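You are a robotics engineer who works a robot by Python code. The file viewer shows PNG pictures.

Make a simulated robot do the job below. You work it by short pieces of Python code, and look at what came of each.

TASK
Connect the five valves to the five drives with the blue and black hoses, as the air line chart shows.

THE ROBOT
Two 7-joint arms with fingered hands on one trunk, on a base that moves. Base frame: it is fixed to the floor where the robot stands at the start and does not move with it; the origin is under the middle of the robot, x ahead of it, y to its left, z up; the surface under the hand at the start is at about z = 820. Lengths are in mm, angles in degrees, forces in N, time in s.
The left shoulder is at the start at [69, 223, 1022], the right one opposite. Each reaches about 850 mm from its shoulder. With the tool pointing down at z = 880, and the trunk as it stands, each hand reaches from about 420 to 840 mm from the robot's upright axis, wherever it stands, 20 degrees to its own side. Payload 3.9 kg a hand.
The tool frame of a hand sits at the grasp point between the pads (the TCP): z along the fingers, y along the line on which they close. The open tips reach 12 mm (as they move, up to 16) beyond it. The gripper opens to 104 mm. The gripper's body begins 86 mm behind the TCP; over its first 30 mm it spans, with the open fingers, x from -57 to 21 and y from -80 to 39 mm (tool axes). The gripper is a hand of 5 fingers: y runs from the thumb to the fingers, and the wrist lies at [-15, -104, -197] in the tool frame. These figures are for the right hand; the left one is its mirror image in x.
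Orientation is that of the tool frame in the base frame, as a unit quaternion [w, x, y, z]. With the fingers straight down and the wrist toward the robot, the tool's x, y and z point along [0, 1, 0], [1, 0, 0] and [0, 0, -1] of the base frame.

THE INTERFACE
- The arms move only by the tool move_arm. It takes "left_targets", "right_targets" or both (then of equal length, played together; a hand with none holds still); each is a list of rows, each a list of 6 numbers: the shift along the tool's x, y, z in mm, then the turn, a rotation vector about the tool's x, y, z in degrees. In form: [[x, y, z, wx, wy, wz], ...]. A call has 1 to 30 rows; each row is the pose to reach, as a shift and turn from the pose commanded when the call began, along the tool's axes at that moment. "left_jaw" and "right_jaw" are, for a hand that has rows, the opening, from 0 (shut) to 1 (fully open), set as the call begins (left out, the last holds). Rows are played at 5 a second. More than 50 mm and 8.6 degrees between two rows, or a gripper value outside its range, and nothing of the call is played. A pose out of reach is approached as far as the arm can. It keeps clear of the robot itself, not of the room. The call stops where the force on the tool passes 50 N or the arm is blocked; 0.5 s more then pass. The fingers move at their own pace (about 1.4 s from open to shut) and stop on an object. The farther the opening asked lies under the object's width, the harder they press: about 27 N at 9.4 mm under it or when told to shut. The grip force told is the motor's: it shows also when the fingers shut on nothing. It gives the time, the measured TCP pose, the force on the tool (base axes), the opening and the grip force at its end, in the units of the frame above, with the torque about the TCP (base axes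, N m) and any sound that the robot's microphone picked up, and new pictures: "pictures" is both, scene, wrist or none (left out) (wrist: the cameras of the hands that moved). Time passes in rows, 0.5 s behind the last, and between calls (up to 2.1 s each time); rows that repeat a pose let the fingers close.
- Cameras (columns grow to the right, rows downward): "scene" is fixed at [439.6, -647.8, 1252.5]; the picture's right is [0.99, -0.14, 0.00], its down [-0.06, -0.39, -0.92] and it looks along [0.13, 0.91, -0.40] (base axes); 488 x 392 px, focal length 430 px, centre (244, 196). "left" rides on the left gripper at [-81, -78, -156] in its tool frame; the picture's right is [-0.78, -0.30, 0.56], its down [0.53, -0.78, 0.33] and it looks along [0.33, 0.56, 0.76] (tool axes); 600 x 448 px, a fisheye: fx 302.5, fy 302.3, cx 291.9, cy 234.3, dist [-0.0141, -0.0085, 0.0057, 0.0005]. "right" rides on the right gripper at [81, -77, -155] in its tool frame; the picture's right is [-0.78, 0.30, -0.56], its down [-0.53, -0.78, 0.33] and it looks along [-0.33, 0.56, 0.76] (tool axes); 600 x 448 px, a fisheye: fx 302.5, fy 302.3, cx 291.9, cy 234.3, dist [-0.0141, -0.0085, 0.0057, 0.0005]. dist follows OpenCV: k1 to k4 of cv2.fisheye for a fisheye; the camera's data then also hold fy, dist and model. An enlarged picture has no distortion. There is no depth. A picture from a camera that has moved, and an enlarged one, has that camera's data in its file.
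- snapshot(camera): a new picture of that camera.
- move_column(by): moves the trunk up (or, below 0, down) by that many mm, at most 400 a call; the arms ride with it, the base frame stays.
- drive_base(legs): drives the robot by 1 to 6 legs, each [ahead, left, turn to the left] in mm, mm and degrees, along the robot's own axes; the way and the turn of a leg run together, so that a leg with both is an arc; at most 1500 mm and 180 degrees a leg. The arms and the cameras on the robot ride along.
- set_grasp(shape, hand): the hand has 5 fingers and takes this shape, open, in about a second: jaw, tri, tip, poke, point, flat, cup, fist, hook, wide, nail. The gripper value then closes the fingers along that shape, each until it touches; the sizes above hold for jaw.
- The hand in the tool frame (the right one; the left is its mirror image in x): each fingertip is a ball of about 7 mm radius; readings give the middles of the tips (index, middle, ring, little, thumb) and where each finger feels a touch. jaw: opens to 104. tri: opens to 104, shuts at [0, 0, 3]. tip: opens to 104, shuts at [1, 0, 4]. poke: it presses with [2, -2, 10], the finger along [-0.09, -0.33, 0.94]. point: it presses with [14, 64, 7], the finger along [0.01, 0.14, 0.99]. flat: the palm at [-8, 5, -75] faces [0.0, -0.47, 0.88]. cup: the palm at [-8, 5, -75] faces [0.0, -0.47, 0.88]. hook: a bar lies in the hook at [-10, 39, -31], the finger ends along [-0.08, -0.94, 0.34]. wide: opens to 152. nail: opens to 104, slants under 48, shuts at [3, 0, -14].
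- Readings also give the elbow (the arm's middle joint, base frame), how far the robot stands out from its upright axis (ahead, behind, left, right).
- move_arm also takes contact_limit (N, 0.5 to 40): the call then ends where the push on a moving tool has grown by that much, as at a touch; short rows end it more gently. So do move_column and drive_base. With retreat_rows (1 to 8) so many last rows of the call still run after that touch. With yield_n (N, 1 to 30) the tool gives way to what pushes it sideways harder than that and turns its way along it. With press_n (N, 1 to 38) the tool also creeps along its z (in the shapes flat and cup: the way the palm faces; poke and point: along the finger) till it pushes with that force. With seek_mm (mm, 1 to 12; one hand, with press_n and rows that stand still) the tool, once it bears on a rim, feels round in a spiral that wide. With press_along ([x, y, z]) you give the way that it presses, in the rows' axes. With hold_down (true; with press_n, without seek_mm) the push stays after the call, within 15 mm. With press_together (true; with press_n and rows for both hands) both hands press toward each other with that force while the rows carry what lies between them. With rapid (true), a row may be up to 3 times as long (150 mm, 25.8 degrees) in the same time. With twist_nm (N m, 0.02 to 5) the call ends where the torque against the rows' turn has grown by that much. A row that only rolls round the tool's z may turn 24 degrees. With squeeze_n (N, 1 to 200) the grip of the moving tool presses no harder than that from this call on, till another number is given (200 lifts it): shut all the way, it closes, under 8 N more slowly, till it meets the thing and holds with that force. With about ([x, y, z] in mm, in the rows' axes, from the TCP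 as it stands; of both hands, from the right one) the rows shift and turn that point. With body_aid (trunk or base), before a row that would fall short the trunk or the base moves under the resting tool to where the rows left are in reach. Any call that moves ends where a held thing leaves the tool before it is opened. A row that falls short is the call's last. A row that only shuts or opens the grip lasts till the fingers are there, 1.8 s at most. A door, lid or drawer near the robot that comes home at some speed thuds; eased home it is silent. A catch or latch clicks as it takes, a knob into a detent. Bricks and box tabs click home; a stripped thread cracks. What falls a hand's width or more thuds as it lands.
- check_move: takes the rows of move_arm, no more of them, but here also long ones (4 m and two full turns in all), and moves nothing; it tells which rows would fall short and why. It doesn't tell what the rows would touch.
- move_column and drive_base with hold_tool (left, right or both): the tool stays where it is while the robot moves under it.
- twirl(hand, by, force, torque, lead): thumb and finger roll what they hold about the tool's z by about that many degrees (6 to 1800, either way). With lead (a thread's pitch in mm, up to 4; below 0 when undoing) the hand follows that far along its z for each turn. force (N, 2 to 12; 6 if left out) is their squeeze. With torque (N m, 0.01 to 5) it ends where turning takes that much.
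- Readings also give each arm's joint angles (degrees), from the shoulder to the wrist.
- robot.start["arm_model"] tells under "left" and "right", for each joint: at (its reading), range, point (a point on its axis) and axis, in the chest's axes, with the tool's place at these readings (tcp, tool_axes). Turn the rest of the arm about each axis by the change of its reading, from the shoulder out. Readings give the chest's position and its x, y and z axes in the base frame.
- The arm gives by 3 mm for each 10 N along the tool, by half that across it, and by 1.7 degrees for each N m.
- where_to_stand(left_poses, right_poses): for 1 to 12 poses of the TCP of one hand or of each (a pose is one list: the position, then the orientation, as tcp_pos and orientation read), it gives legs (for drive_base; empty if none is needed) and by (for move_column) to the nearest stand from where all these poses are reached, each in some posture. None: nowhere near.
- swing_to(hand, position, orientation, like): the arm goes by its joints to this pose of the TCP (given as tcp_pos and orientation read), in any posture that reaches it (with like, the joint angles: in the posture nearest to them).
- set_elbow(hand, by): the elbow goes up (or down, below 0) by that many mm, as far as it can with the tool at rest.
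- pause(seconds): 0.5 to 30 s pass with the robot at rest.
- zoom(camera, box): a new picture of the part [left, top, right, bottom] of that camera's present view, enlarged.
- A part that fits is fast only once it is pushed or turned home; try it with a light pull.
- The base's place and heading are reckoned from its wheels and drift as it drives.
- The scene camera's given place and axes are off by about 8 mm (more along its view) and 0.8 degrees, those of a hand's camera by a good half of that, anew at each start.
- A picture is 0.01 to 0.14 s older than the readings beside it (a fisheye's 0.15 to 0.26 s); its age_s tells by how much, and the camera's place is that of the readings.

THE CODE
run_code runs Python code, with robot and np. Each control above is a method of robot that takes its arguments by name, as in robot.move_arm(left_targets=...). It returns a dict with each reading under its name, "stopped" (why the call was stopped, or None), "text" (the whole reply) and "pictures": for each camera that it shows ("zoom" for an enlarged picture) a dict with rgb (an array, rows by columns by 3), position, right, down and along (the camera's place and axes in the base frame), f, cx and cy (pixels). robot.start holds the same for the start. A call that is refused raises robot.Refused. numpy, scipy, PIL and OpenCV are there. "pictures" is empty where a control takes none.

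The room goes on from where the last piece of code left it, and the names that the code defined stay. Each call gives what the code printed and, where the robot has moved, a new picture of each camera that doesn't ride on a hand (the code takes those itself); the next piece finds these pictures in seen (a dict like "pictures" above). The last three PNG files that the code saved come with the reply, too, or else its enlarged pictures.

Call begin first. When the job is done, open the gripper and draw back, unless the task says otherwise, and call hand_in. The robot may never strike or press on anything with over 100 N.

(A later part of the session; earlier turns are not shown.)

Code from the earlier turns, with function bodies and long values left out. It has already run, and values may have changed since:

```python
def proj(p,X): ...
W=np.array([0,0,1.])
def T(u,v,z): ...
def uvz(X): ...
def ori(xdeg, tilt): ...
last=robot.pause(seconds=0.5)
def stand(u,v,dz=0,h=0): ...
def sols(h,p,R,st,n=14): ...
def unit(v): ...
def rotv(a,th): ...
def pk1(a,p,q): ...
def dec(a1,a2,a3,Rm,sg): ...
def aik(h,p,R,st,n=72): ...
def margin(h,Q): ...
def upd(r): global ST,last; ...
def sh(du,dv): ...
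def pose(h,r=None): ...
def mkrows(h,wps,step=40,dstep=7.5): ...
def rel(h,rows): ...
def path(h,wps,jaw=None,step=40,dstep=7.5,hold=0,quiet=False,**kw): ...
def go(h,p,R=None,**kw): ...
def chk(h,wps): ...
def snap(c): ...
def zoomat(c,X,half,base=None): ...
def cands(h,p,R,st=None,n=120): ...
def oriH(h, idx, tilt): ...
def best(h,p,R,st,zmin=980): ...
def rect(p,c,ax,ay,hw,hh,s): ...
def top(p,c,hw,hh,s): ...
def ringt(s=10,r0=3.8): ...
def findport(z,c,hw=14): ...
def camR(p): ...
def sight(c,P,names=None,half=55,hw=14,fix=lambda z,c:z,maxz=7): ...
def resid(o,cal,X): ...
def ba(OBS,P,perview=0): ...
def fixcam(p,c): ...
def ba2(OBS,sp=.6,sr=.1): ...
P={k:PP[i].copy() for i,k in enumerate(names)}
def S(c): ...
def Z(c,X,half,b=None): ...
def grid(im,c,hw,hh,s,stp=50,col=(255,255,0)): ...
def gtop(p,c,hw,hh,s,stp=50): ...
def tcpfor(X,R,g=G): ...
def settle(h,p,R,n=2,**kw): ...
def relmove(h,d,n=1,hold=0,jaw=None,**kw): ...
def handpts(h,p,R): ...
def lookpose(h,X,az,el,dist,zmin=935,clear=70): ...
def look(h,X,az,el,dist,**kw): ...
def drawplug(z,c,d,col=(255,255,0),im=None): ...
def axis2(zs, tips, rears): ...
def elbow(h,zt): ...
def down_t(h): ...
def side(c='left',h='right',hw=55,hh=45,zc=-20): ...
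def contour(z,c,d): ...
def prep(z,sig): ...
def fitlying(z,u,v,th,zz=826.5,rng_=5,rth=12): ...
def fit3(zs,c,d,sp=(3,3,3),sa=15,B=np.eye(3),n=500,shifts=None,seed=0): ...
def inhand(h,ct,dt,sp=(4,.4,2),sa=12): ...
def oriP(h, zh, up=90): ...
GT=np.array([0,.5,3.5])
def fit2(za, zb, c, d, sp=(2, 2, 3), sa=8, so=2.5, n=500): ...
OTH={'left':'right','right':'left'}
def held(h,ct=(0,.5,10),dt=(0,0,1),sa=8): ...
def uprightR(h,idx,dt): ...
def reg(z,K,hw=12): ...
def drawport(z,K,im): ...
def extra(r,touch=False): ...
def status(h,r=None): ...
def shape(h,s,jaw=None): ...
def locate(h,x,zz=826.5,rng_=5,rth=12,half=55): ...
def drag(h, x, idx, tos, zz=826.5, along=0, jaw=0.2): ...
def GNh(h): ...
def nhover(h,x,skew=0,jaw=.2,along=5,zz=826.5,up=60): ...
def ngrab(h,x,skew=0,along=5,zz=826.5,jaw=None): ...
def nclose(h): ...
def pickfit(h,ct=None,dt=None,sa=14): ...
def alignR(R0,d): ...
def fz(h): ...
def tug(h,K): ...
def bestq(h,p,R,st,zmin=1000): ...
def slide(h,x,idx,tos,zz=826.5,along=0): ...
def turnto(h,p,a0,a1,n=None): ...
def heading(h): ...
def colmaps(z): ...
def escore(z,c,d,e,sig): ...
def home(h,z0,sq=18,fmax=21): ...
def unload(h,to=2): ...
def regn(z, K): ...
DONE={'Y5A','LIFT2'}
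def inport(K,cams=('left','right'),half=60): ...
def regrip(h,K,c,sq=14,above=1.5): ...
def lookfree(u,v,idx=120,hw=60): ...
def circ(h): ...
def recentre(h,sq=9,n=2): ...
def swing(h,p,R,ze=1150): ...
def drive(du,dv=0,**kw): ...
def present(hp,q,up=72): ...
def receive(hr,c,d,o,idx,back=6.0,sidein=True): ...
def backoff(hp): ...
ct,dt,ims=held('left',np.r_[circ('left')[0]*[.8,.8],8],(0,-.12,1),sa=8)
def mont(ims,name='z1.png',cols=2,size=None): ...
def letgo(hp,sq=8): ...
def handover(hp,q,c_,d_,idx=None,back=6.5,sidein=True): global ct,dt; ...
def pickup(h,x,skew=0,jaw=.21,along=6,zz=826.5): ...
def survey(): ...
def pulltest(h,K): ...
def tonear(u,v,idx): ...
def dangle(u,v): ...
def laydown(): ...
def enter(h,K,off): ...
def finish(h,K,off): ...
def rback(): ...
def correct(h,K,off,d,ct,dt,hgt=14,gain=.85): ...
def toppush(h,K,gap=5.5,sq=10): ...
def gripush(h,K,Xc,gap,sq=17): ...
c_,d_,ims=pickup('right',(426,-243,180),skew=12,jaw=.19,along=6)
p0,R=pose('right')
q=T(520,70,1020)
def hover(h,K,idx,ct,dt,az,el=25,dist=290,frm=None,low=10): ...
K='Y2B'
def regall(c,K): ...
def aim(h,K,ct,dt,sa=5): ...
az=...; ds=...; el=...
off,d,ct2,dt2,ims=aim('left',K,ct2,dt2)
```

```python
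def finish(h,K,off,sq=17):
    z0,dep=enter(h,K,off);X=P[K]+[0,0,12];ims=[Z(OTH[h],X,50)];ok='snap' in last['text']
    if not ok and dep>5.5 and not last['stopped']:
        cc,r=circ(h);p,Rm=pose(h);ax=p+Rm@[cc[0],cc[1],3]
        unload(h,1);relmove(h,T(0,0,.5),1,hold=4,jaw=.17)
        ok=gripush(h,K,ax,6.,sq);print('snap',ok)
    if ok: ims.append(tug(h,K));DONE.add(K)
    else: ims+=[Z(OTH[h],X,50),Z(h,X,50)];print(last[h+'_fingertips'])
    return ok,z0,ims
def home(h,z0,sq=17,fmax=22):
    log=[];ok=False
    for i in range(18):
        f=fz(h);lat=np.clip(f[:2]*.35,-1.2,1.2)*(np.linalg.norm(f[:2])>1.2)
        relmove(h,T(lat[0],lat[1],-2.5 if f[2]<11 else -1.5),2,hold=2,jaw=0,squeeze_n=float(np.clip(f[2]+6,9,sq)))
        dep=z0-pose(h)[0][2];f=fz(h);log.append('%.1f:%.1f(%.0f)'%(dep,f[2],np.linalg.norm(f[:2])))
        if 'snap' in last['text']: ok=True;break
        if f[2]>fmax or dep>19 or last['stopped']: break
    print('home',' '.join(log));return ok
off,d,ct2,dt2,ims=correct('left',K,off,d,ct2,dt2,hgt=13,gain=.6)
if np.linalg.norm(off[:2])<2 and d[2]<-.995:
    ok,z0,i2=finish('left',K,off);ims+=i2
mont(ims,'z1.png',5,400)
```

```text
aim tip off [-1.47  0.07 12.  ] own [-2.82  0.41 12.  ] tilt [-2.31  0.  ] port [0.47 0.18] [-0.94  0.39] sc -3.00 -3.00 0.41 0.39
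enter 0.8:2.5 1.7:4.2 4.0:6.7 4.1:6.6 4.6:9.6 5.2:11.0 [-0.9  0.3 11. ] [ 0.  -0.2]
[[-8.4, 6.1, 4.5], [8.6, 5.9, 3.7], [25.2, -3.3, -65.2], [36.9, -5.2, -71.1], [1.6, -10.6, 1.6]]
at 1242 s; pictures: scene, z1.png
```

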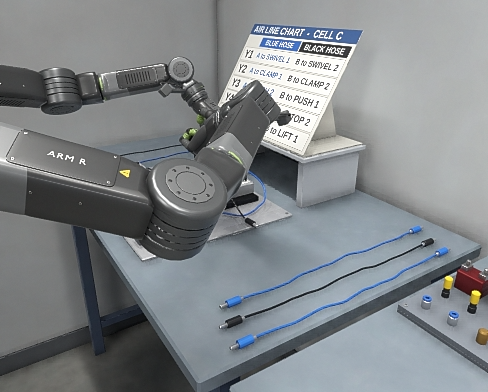

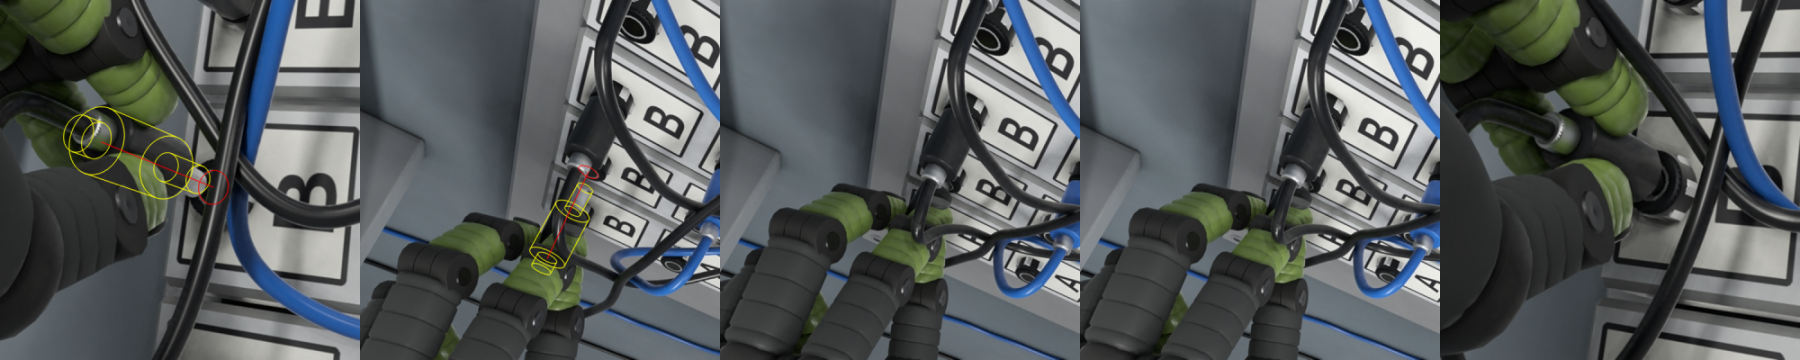

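```python
ok=home('left',z0,17,19);print(ok,last['left_fingertips'])
X=P[K]+[0,0,15];ims=[Z('left',X,50)]
if ok: ims.append(tug('left',K));DONE.add(K);ims.append(Z('left',X,60))
else: ims.append(Z('right',X,50))
mont(ims,'z1.png',3,450)
```

```text
home 7.0:11.8(2) 7.3:13.6(2) 7.5:15.2(2) 7.9:16.2(0) 8.2:18.1(1) 8.7:19.7(2)
False [[-9.1, 5.2, 4.1], [6.9, 7.0, 4.5], [25.2, -3.3, -65.2], [36.9, -5.2, -71.1], [1.6, -10.6, 1.6]]
at 1248 s; pictures: scene, z1.png
```

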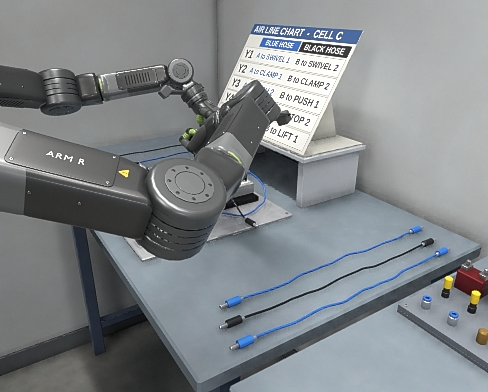

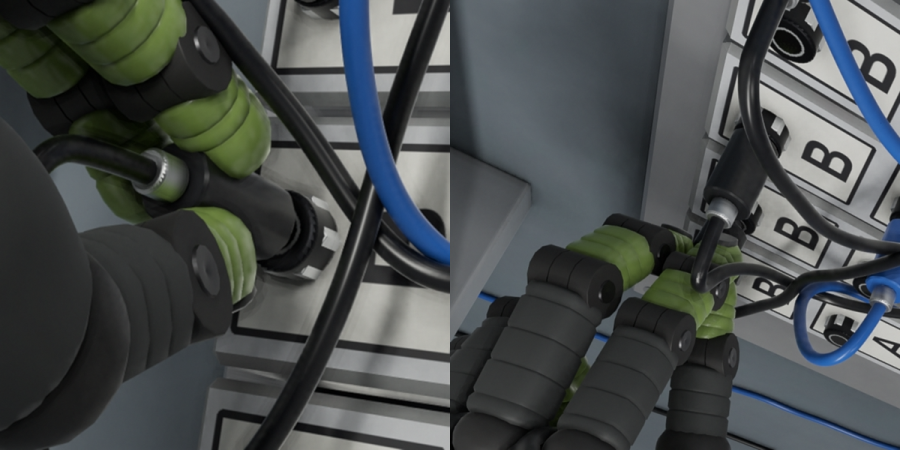

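```python
import inspect
print(status('left'))
ok=home('left',z0,17,23)
print(ok,status('left'),extra(last,True))
X=P[K]+[0,0,12]
mont([Z('right',X,50),Z('left',X,50)],'z1.png',2,500)
```

```text
left uvz=[660.8 180.3 903.6] F=[-1.6  0.2 19.7] open=1.6 grip=16.7 q=[ 75  26 -57  50  88 -68 -45] elb=[ 322  354 1065]
   >> heard: snap
home 13.0:15.9(1)
True left uvz=[661.9 180.7 899.3] F=[-0.6  1.3 15.9] open=1.6 grip=16.6 q=[ 75  26 -57  51  87 -68 -45] elb=[ 318  355 1065] left_touch: [[-5.7, 3.8, 4.4], [4.2, 4.1, 7.1], -, -, [1.0, -5.7, 2.6]] | heard: snap
at 1249 s; pictures: scene, z1.png
```

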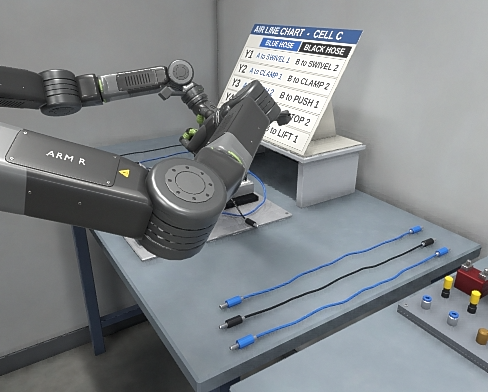

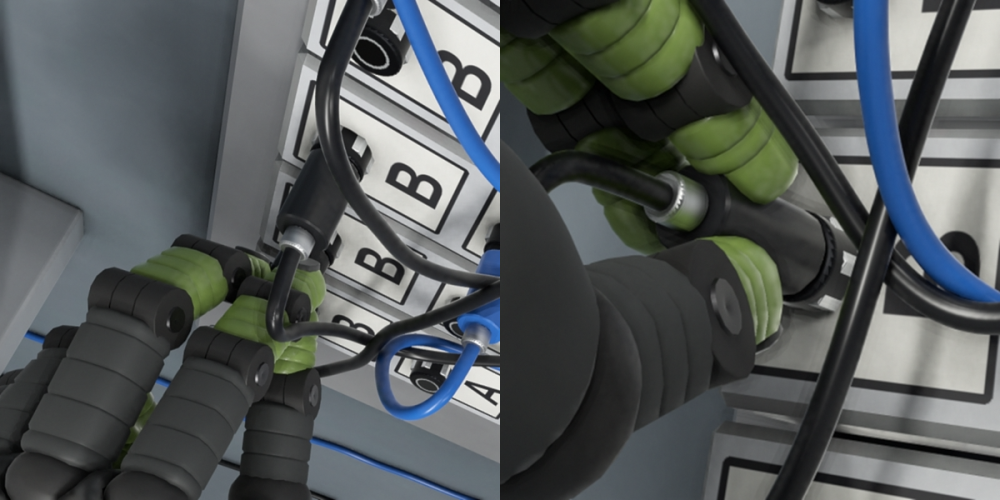

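```python
z=tug('left',K);DONE.add(K)
mont([z,Z('left',P[K]+[0,0,12],60)],'z1.png',2,500)
```

```text
tug [-0.1 -3.  -3.7] rise 2.7 0.9
left uvz=[ 659.6  184.  1005.3] F=[-0.4 -0.2 -0.9] open=23.3 grip=0.1 q=[ 85  27 -57  51  88 -77 -39] elb=[ 331  359 1120]
at 1256 s; pictures: scene, z1.png
```

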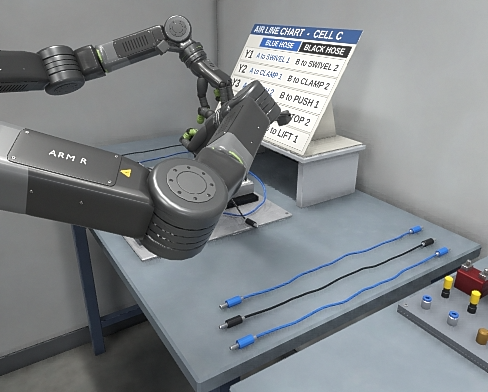

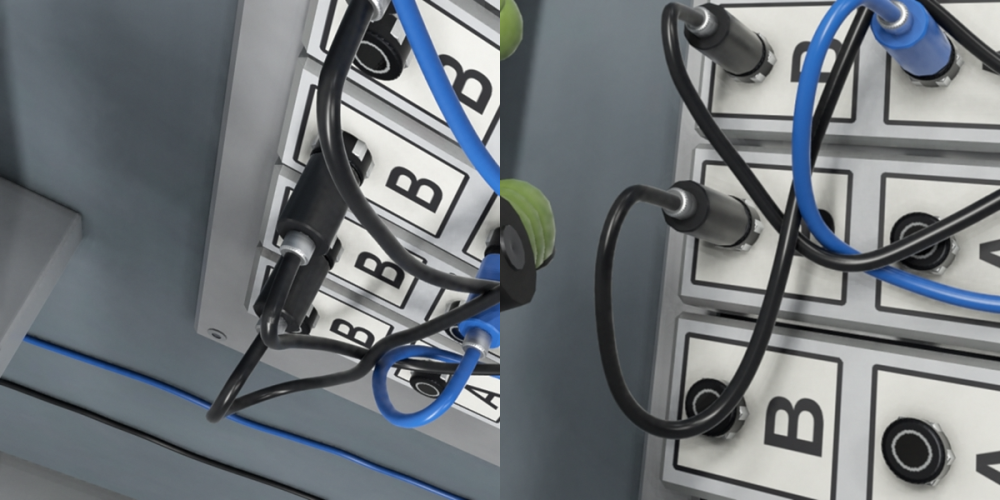

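```python
go('left',T(560,260,1090),oriH('left',205,0))
rback()
ims=lookfree(595,-75,100)
mont(ims,'z1.png',2,600)
```

```text
right uvz=[ 499.4 -171.  1051.8] F=[-0.4 -0.1 -1.1] open=26.9 grip=0.1 q=[ 91  48 -68 114  67 -87  52] elb=[ 262 -459 1149]
right uvz=[ 647.7 -109.6  930.2] F=[ 0.3 -0.1  0.3] open=26.9 grip=0.0 q=[ 89  28 -87  77  60 -62  46] elb=[ 329 -358 1131]
at 1268 s; pictures: scene, z1.png
```

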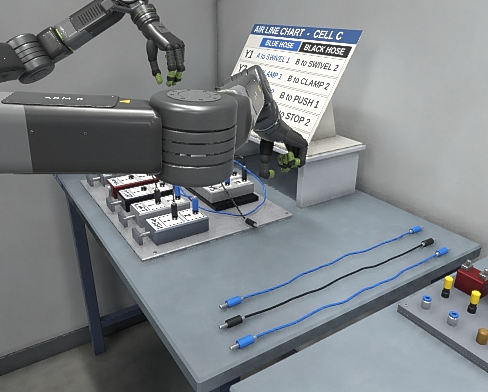

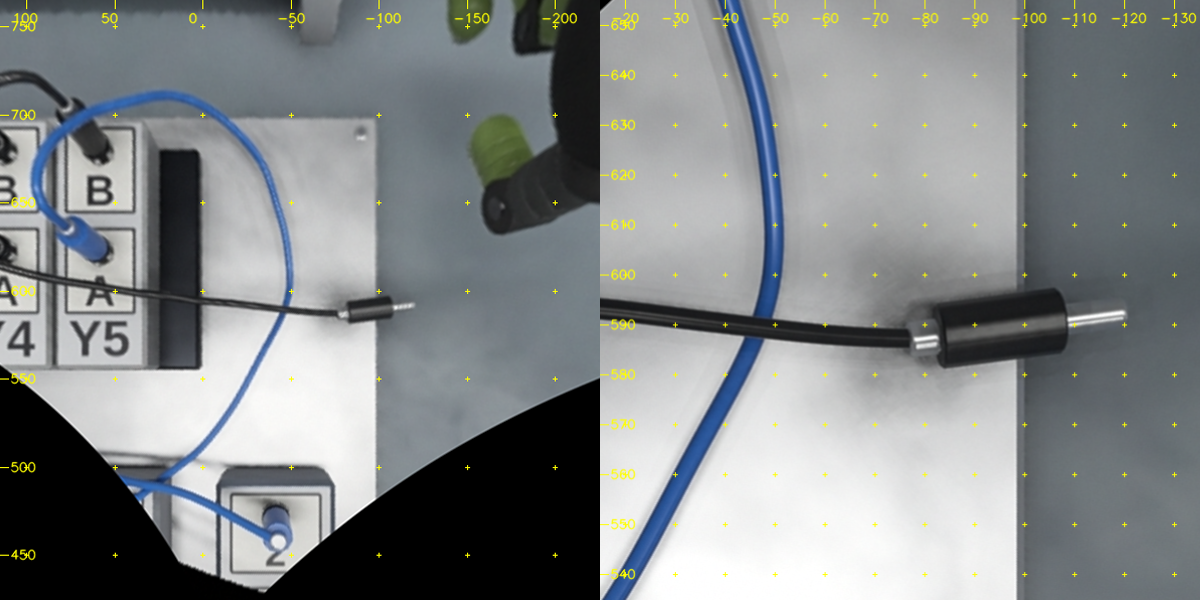

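```python
COL='black'
x,s,im=locate('right',(591,-96,277),834.5,6,10)
im2=slide('right',x,x[2]-180,[(x[0]-3,x[1]+23,x[2]-180)],zz=834.5,along=-3)
x2,s,im3=locate('right',(x[0]-3,x[1]+23,x[2]),834.5,8,15)
mont([im,im2,im3],'z1.png',3,450)
```

```text
plug [588.2 -93.  277.8] score 0.65
plug [588.6 -92.2 275.8] score 0.49
   >> stopped in row 13 (right hand): contact
right uvz=[587.9 -88.4 842.8] F=[ 0.1 -0.2  1.6] open=9.1 grip=0.0 q=[ 80  30 -91  89  46 -62  62] elb=[ 320 -366 1085]
right uvz=[585.3 -72.6 842.7] F=[-0.4 -1.4  2.8] open=9.2 grip=5.3 q=[ 80  28 -91  88  45 -63  64] elb=[ 326 -360 1082]
plug [584.4 -79.6 299.5] score 0.46
at 1283 s; pictures: scene, z1.png
```

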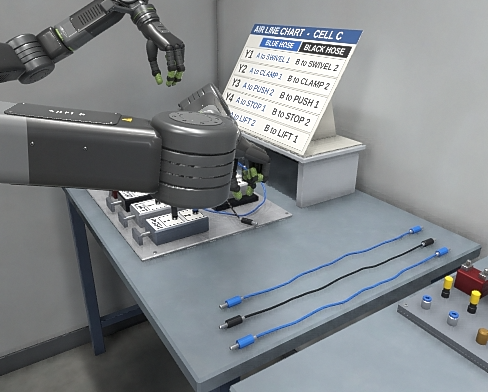

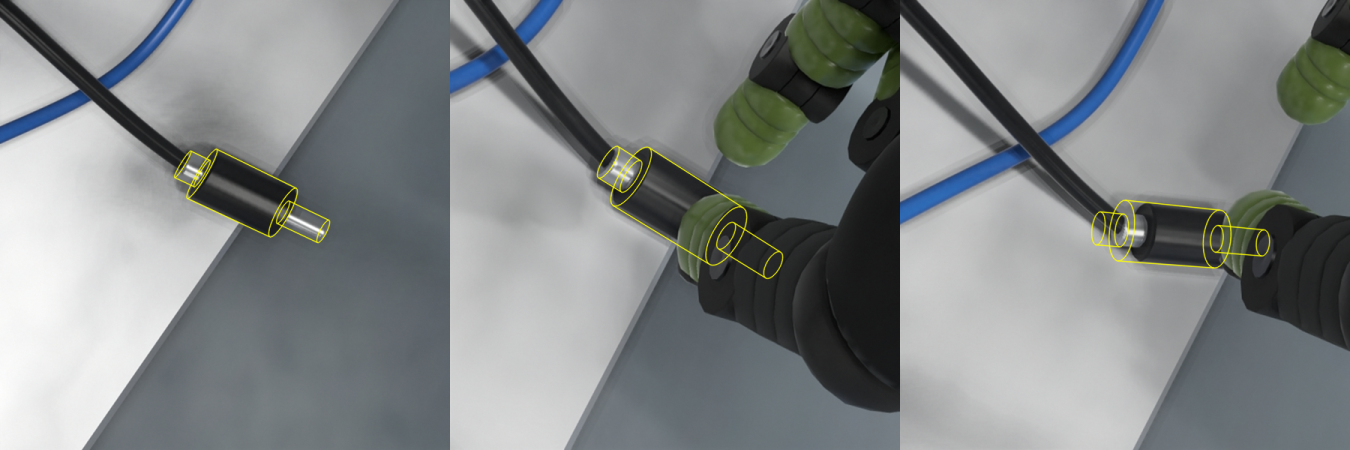

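```python
ims=lookfree(586,-84,100)
x,s,im=locate('right',(587,-84,300),834.5,6,12)
im2=slide('right',x,x[2]-180,[(x[0]-24,-68,x[2]-180-12)],zz=834.5,along=0)
ims=lookfree(562,-70,100)
mont([im,im2,ims[0],ims[1]],'z1.png',2,500)
```

```text
right uvz=[ 638.6 -118.   929.5] F=[-0.4  0.1 -0.4] open=17.9 grip=0.0 q=[ 87  30 -84  80  59 -64  46] elb=[ 324 -371 1125]
plug [587.  -81.4 298.9] score 0.79
plug [584.3 -83.3 296.2] score 0.48
right uvz=[585.3 -83.2 842.5] F=[ 0.7 -0.1  2.1] open=9.3 grip=0.1 q=[ 78  32 -88  87  57 -51  35] elb=[ 308 -381 1079]
right uvz=[563.1 -69.5 840.7] F=[ 0.5 -0.6  1.8] open=8.3 grip=0.1 q=[ 77  31 -87  93  46 -61  55] elb=[ 312 -375 1072]
right uvz=[ 613.6 -104.   927. ] F=[-0.3 -0.5 -0.3] open=13.8 grip=0.0 q=[ 89  31 -89  86  58 -64  52] elb=[ 324 -372 1132]
at 1301 s; pictures: scene, z1.png
```

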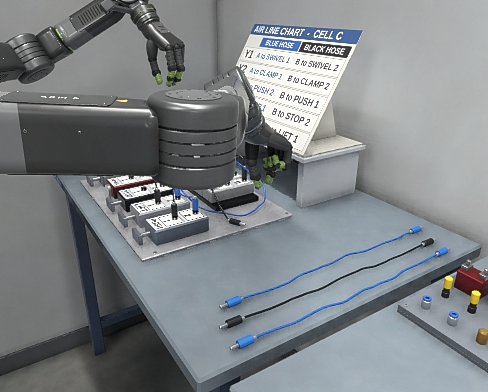

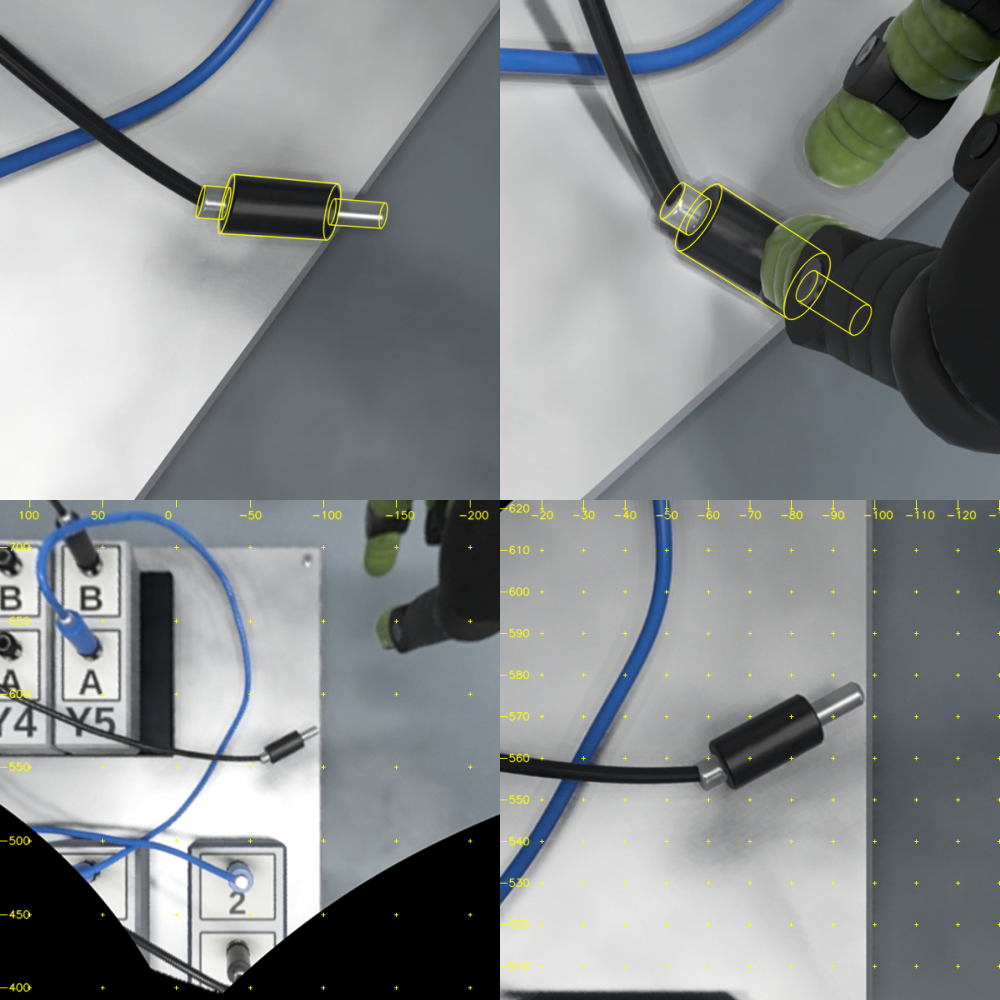

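```python
x,s,im=locate('right',(563,-72,298),834.5,5,10)
c_,d_,ims=pickup('right',x,zz=834.5)
mont([im]+ims,'z1.png',3,450)
```

```text
plug [562.5 -72.7 298.4] score 0.89
right uvz=[567.1 -81.4 841.8] F=[-0.2 -0.2 -0.3] open=21.5 grip=0.1 q=[ 81  34 -93  92  57 -50  40] elb=[ 309 -393 1094]
plug [561.9 -71.7 298.6] score 0.61
plug [560.6 -72.8 296.3] score 0.55
   >> stopped in row 11 (right hand): contact
right uvz=[565.2 -78.8 820.3] F=[-0.2  0.3  0.9] open=21.7 grip=0.1 q=[ 79  33 -93  90  54 -48  41] elb=[ 308 -387 1077] STOP right_touch: [[5.6, 12.9, -6.4], -, -, -, [1.5, -18.6, -7.9]] | stopped in row 11 (right hand): contact
right uvz=[565.5 -79.5 820.2] F=[ 0.1 -0.3  2.5] open=8.5 grip=5.4 q=[ 79  34 -93  90  54 -48  41] elb=[ 308 -387 1077] right_touch: [[4.4, 8.5, -12.4], -, -, -, [2.8, -7.2, -14.3]]
right uvz=[566.2 -81.6 830. ] F=[-0.1 -0.3  0.2] open=6.3 grip=12.8 q=[ 80  34 -93  91  55 -49  40] elb=[ 308 -390 1084] right_touch: [[4.3, 5.2, -13.8], -, -, -, [2.5, -7.5, -14.1]]
inhand [ 10.31  -0.87 -10.55] [-0.99  0.1  -0.04] 0.58
at 1315 s; pictures: scene, z1.png
```

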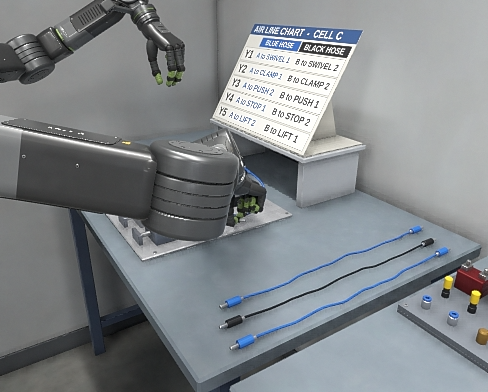

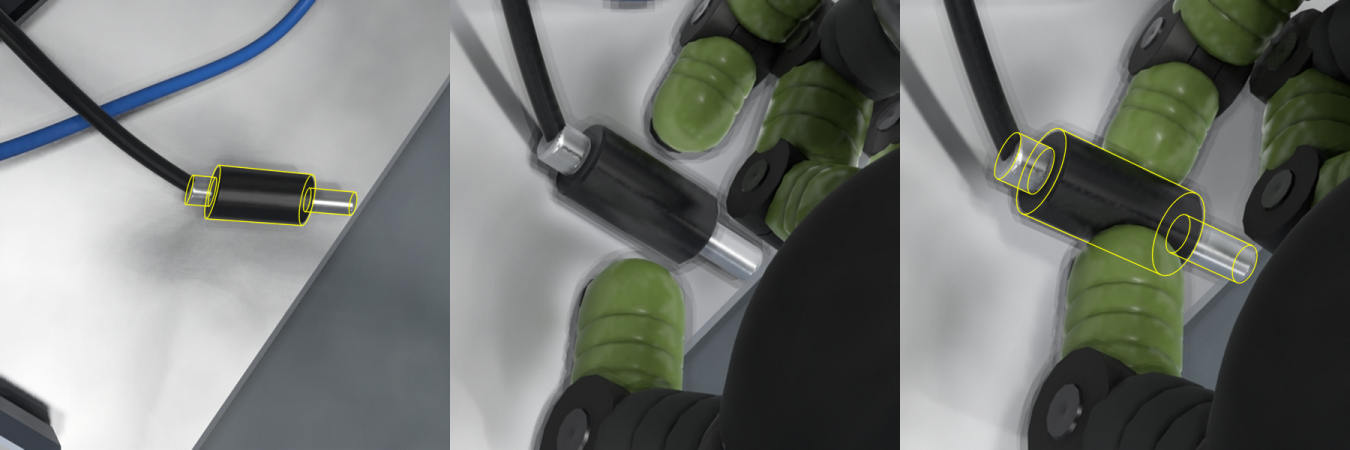

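```python
q=T(520,-20,1015)
go('left',T(500,200,1090),oriH('left',200,0),jaw=.25)
ok=present('right',q)
if ok: ok,ims=handover('right',q,c_,d_)
print(ok)
mont(ims,'z1.png',3,450)
```

```text
right uvz=[ 519.7  -20.3 1014.7] F=[-0.2 -0.  -0.6] open=6.2 grip=12.9 q=[ 64  48 -68 107  77 -19  73] elb=[ 240 -456 1043]
pick c [  8.65  -1.56 -12.17] d [-1.   -0.03 -0.02] world [ 518.8   -29.13 1026.79] [-0.   -0.33 -0.94] off [ 1.87 -0.52  1.46] scores 0.56 0.39
left uvz=[ 519.2  -18.3 1056.5] F=[ 0.9 -0.7 -0.4] open=26.5 grip=0.0 q=[ 76  22 -50  80 102 -74 -37] elb=[ 331  329 1075]
recv fit [-1.07  3.23  0.08] [ 0.17 -0.44 -0.88] 0.39 picker view [ 0.08 -0.48 -0.88] 0.49
  circ [-1.7  3.3] 11.0 4.1
  circ [0.2 1.8] 11.7 1.5
left uvz=[ 518.7  -21.4 1037.9] F=[-0.4  0.3  0.6] open=1.5 grip=6.4 q=[ 74  22 -51  81 100 -72 -38] elb=[ 329  332 1062] left_touch: [[-5.8, 4.7, 4.3], [5.1, 6.8, 9.8], -, -, [-0.2, -4.0, 4.6]] | right_touch: [[4.9, 3.5, -13.8], -, -, -, [2.2, -8.8, -15.4]]
left uvz=[ 518.7  -21.8 1037.5] F=[0.3 0.  0.2] open=1.1 grip=5.8 q=[ 74  22 -51  81 100 -72 -38] elb=[ 331  330 1062] left_touch: [[-5.2, 5.5, 5.1], [4.2, 6.7, 7.3], -, -, [0.7, -4.6, 6.5]] circ [0.8 2. ] 11.2
held c [ 0.84 -0.14 10.35] d [0.04 0.03 1.  ] tip [ 1.73  0.51 34.82] off [-1.27 -3.7  -5.91] scores 0.25 0.50
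True
at 1346 s; pictures: scene, z1.png
```

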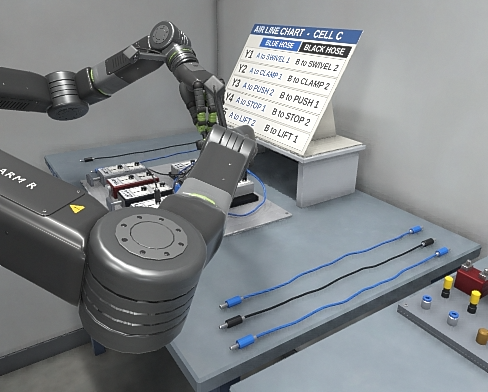

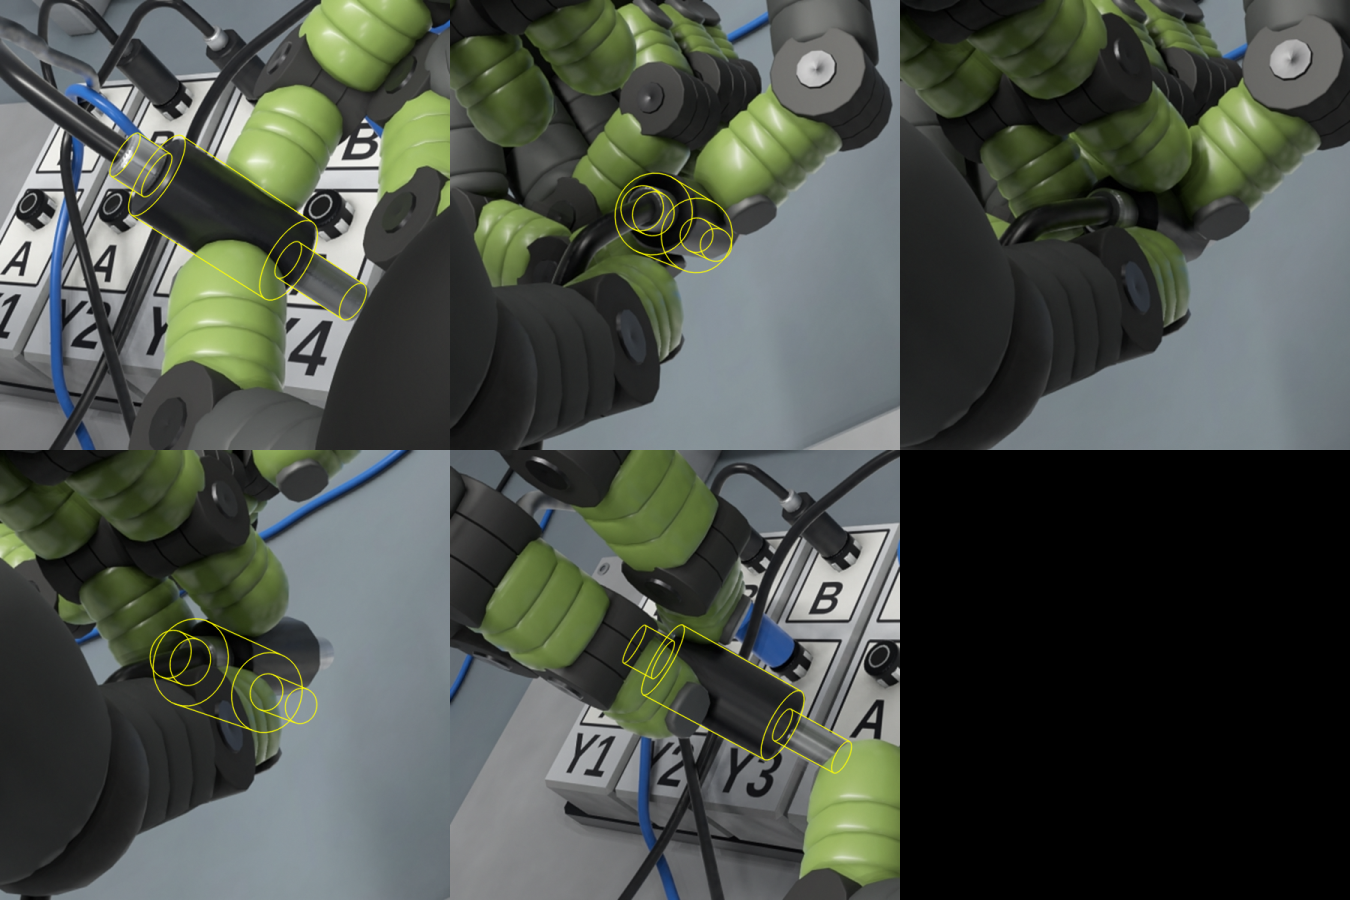

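```python
p,Rm=pose('right');relmove('right',-30*Rm[:,2]+[0,0,-5],3)
ct,dt,ims=held('left',(0.5,1,9),(0.1,.3,1),sa=16)
mont(ims,'z1.png',2,600)
print(status('left'),last['left_fingertips'])
```

```text
held c [2.12 3.08 8.69] d [0.4  0.44 0.8 ] tip [11.94 13.86 28.38] off [-2.61 -3.97 -7.54] scores 0.58 0.37
left uvz=[ 518.6  -21.9 1037.4] F=[0.5 1.  0.1] open=0.9 grip=4.7 q=[ 74  22 -51  81 100 -72 -38] elb=[ 331  330 1062] [[-8.8, 7.6, 4.7], [8.4, 10.2, 3.5], [24.6, -4.0, -65.1], [36.9, -6.5, -70.5], [0.7, -9.2, 3.3]]
at 1347 s; pictures: scene, z1.png
```

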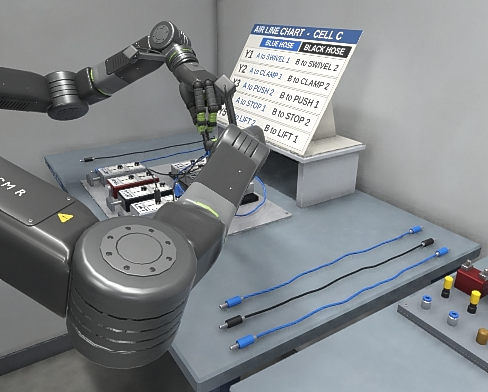

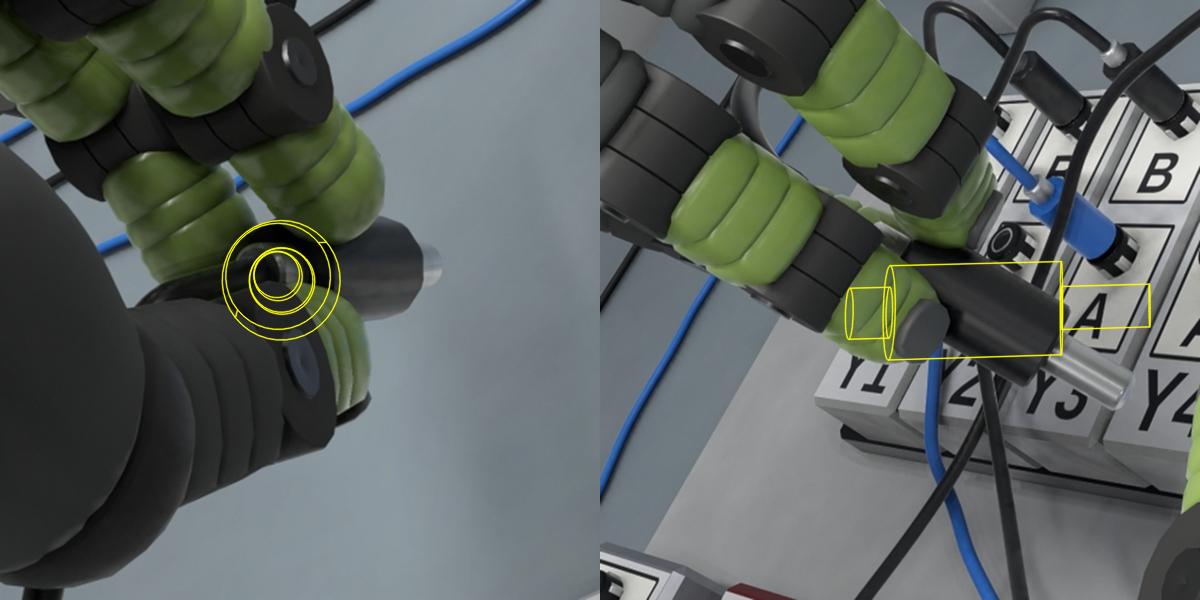

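```python
p,Rm=pose('left');c=p+Rm@np.array([0.5,1,9.])
za=Z('left',c,50);zb=Z('right',c,50)
def ray_(z,px,py):
    k=z['rgb'].shape[1]/600
    return unit(np.array(z['along'])+np.array(z['right'])*(px*k-z['cx'])/z['f']+np.array(z['down'])*(py*k-z['cy'])/z['f'])
print(za['rgb'].shape)
na=unit(np.cross(ray_(za,285,272),ray_(za,440,263)));nb=unit(np.cross(ray_(zb,310,275),ray_(zb,525,390)))
d=unit(np.cross(na,nb));d*=-np.sign(d[2]);print('d world',uvz(d),'tool',Rm.T@d)
def tri_(A,a,B,b):
    t=np.linalg.lstsq(np.array([a,-b]).T,B-A,rcond=None)[0];return A+t[0]*a,B+t[1]*b
ta,tb=tri_(za['position'],ray_(za,436,263),zb['position'],ray_(zb,525,390));print(Rm.T@(ta-p),Rm.T@(tb-p))
cg=ta-24.5*d;print('c tool',Rm.T@(cg-p))
c,d,o,s1,s2=fit2(za,zb,cg,d,(1,1,2),5)
print(Rm.T@(c-p),Rm.T@d,uvz(o),s1,s2)
mont([drawplug(za,c,d),drawplug(zb,c+o,d)],'z1.png',2,600)
```

```text
(600, 600, 3)
d world [-0.03 -0.55 -0.83] tool [-0.04  0.25  0.97]
[-4.3   9.74 41.76] [-1.54 10.16 40.53]
c tool [-3.28  3.69 18.04]
[-1.87  3.5  19.23] [0.05 0.41 0.91] [1.49 0.76 1.77] 0.3225000729011706 0.457341417688825
at 1347 s; pictures: z1.png
```

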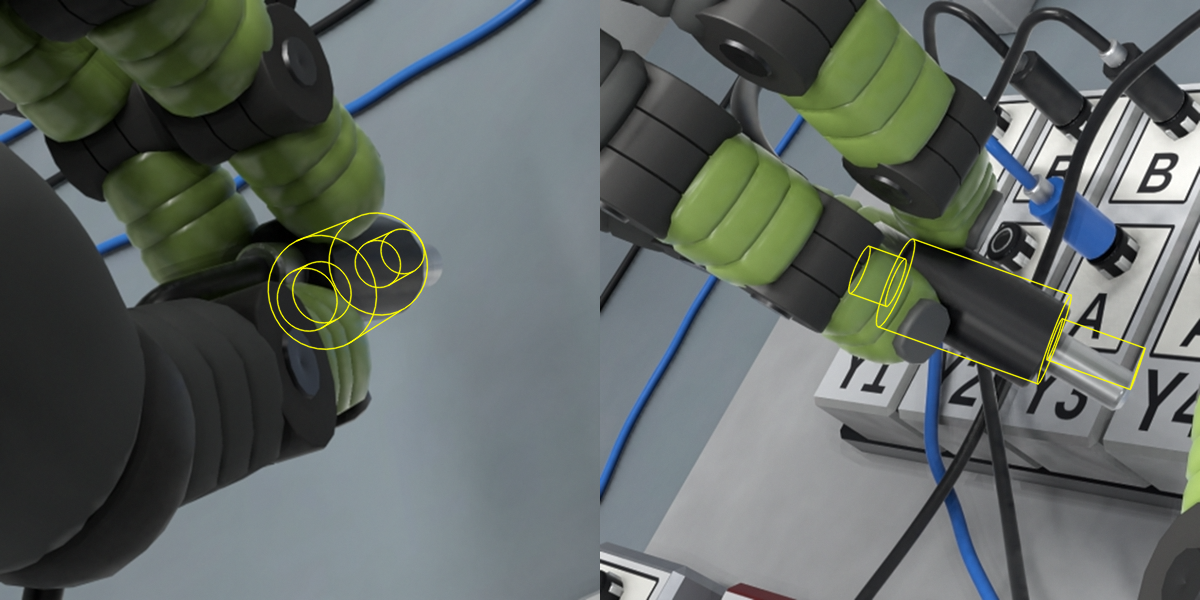

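```python
ctl=np.array([-2.3,3.2,16.5]);dtl=unit(np.array([-0.04,0.25,0.97]))
p,Rm=pose('left');c=p+Rm@ctl;d=Rm@dtl
pr,Rr=pose('right');dg=-Rr[:,0]
a=np.cross(d,dg);Rd=rotv(unit(a),np.arcsin(np.linalg.norm(a)))
Rn=Rd@Rm
go('left',c-Rn@ctl,Rn,step=4,dstep=3,hold=1);print(status('left'))
p,Rm=pose('left');c=p+Rm@ctl;d=Rm@dtl
off0=T(-1.8,0.5,-1.4)
settle('right',c+off0-Rr@np.array([8,-1,14.]),Rr,step=8,n=1,jaw=.26);print(status('right'))
pr,Rr=pose('right');za=Z('right',c,50);zb=Z('left',c,50)
c2,d2,s=fit3([za],c+off0,d,(2,2,3),6,n=900);print(Rr.T@(c2-pr),Rr.T@d2,s)
mont([drawplug(za,c2,d2),drawplug(zb,c,d)],'z1.png',2,600)
```

```text
left uvz=[ 518.2  -27.4 1039.6] F=[ 0.4  0.1 -0.5] open=0.9 grip=5.9 q=[ 84  19 -60  81  93 -78 -29] elb=[ 343  308 1109]
right uvz=[ 518.4  -47.7 1020.1] F=[-0.2 -0.4 -0.1] open=26.9 grip=0.0 q=[ 66  53 -70 108  89 -18  64] elb=[ 229 -472 1055]
[ 9.26 -0.55 12.72] [-1.    0.01  0.  ] 0.574694021395662
at 1351 s; pictures: scene, z1.png
```

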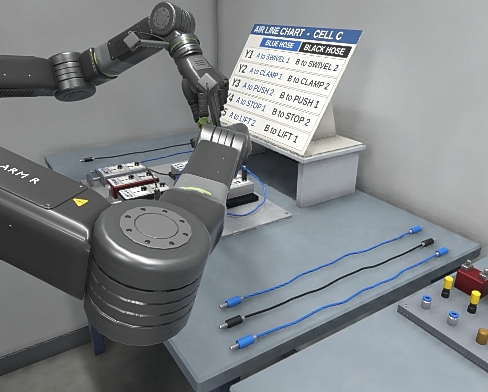

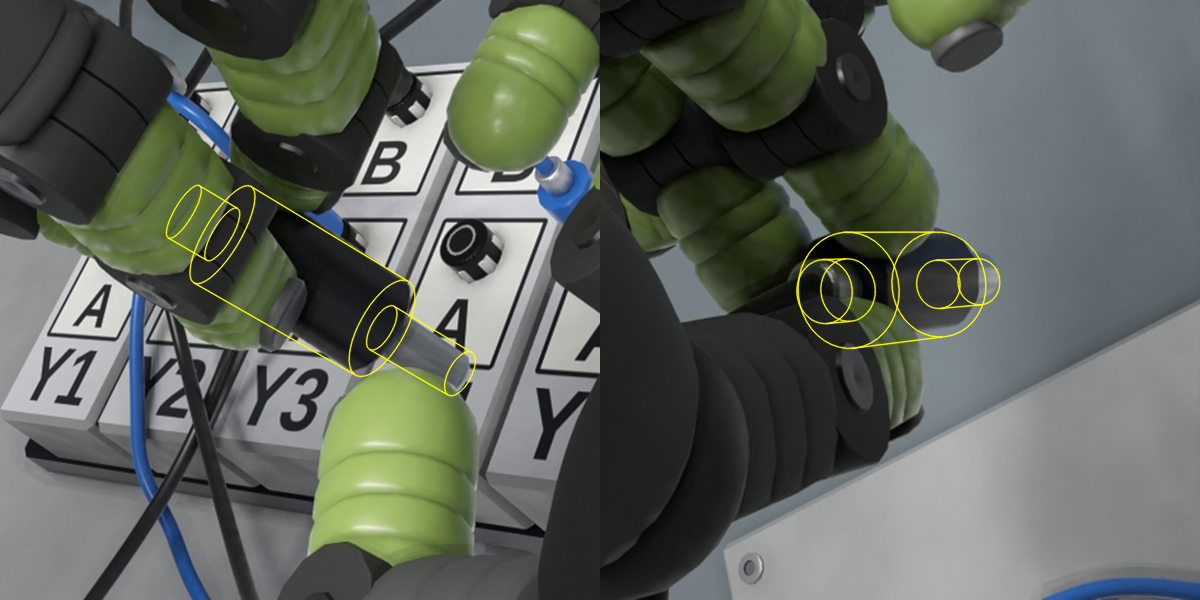

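```python
go('right',c2-Rr@np.array([9,-1,-11.8]),Rr,step=3,contact_limit=2.5,hold=1);print(status('right'),extra(last,True))
pr,Rr=pose('right');za=Z('right',c,50)
c3,d3,s=fit3([za],c2,d2,(1.5,1.5,1.5),5,n=600);print(Rr.T@(c3-pr),Rr.T@d3,s)
mont([drawplug(za,c3,d3),Z('left',c,50)],'z1.png',2,600)
```

```text
right uvz=[ 515.9  -23.1 1011. ] F=[0.8 0.2 0.1] open=26.9 grip=0.0 q=[ 65  49 -70 108  77 -18  73] elb=[ 237 -460 1049] left_touch: [[-5.5, 4.9, 5.9], [4.7, 6.4, 7.3], -, -, [0.7, -4.2, 5.0]]
[  8.86  -0.28 -13.15] [-1.    0.02  0.06] 0.49474302064032205
at 1353 s; pictures: scene, z1.png
```

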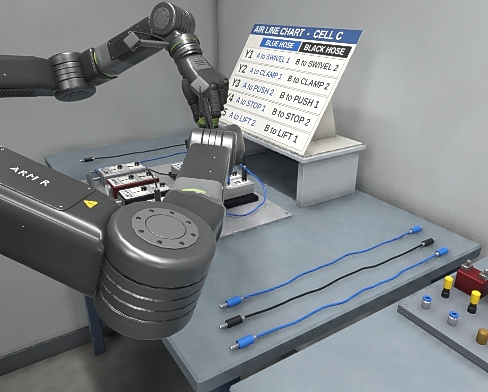

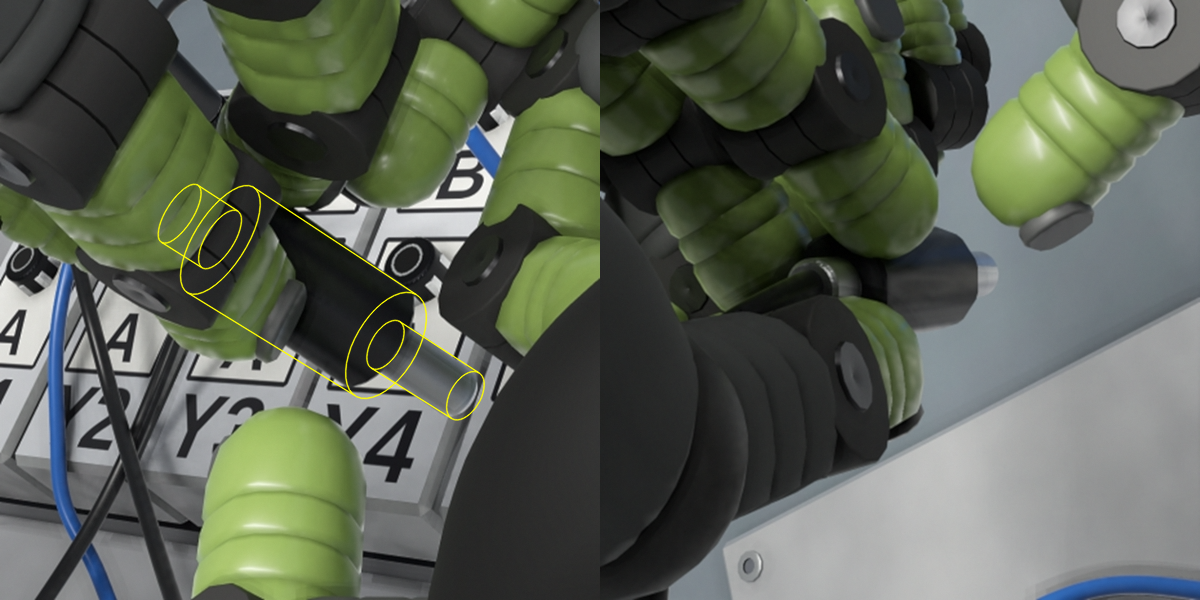

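```python
relmove('right',Rr@np.array([0,.5,-1.3]),1,hold=1)
relmove('right',[0,0,0],1,hold=7,jaw=0,squeeze_n=5);print(status('right'),extra(last,True))
relmove('right',[0,0,0],1,hold=2,jaw=0,squeeze_n=12);print(status('right'),extra(last,True))
pr,Rr=pose('right');za=Z('right',c,50)
c3,d3,s=fit3([za],pr+Rr@np.array([8.9,-1,-11.5]),-Rr[:,0],(1.5,1,1),5,n=600);print(Rr.T@(c3-pr),Rr.T@d3,s)
ims=[drawplug(za,c3,d3),Z('left',c,50)]
mont(ims,'z1.png',2,600)
```

```text
right uvz=[ 517.9  -24.7 1012.1] F=[ 0.8 -0.4 -0.1] open=6.6 grip=4.7 q=[ 65  49 -70 108  78 -18  73] elb=[ 237 -460 1045] left_touch: [[-6.1, 4.5, 6.2], [4.6, 6.0, 6.8], -, -, [0.2, -3.2, 4.5]] | right_touch: [[3.9, 4.5, -13.1], -, -, -, [2.1, -8.0, -12.3]]
right uvz=[ 517.7  -24.5 1012. ] F=[ 1.5 -0.5  0.1] open=5.3 grip=11.8 q=[ 65  49 -70 108  78 -18  73] elb=[ 237 -460 1045] left_touch: [[-6.2, 5.3, 6.6], [5.9, 5.5, 8.4], -, -, [-0.5, -4.0, 4.1]] | right_touch: [[2.0, 4.5, -10.9], -, -, -, [0.9, -7.5, -10.0]]
[  7.89  -2.53 -10.54] [-0.99 -0.11  0.01] 0.3702513929394472
at 1358 s; pictures: scene, z1.png
```

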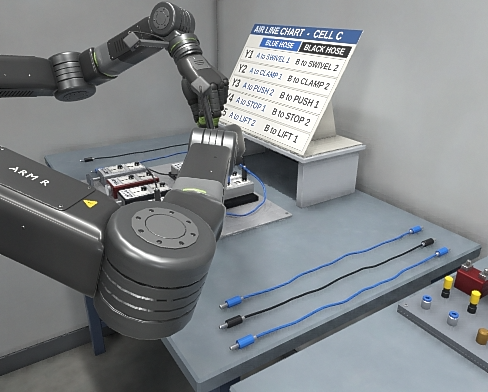

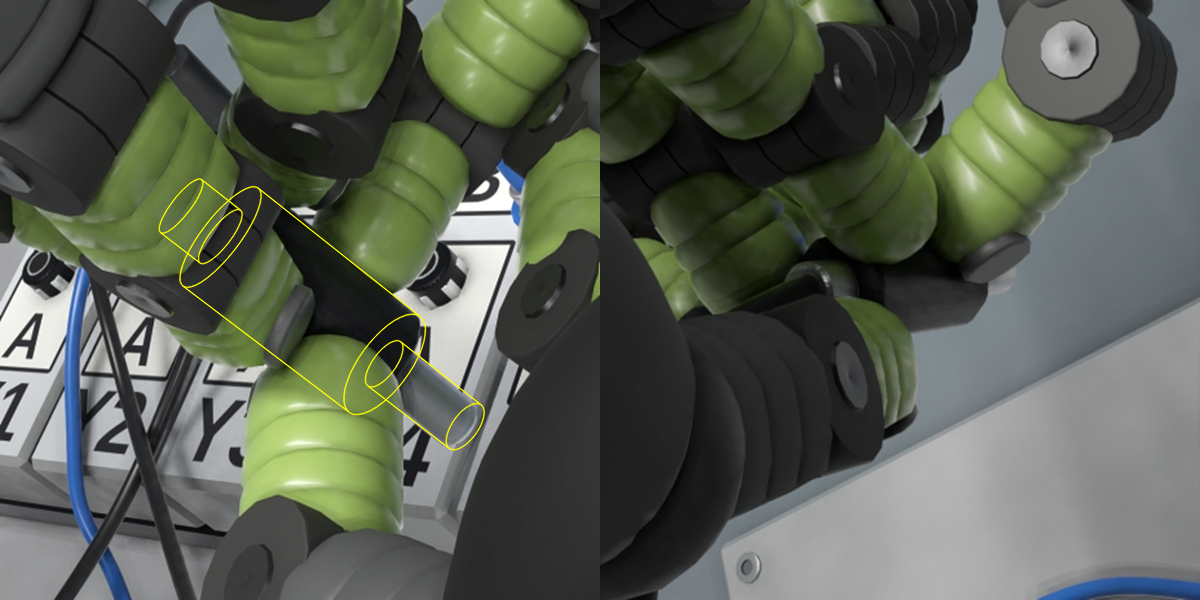

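```python
relmove('left',[0,0,0],1,hold=4,jaw=.24)
pr,Rr=pose('right');print(status('right'),extra(last,True))
p,Rm=pose('left');cl=p+Rm@ctl
RL=alignR(oriH('left',182,0),d3)
go('left',tcpfor(cl-20*d3,RL,GT),RL,step=3,dstep=3,contact_limit=3,hold=1);print(status('left'))
pct,pdt,c,d,o,ims=pickfit('right',np.array([8.,-1,-11]),np.array([-1.,0,0]),sa=8)
print('cl',uvz(cl),'c+o',uvz(c+o))
mont(ims,'z1.png',2,600)
```

```text
right uvz=[ 517.7  -24.6 1012.2] F=[ 0.5 -0.1 -0.1] open=4.4 grip=12.4 q=[ 65  49 -70 108  78 -18  73] elb=[ 237 -460 1045] right_touch: [[2.5, 2.6, -9.6], -, -, -, [1.3, -8.2, -11.7]]
left uvz=[ 518.2  -24.3 1044.2] F=[-0.4  0.3  0.4] open=27.9 grip=0.2 q=[ 77  20 -52  77 103 -76 -36] elb=[ 338  321 1074]
pick c [ 6.1  -2.97 -9.34] d [-0.98 -0.11 -0.14] world [ 515.39  -31.68 1020.88] [-0.06 -0.45 -0.89] off [ 0.7  -0.37  0.63] scores 0.37 0.44
cl [ 516.74  -31.89 1022.73] c+o [ 516.09  -32.05 1021.51]
at 1362 s; pictures: scene, z1.png
```

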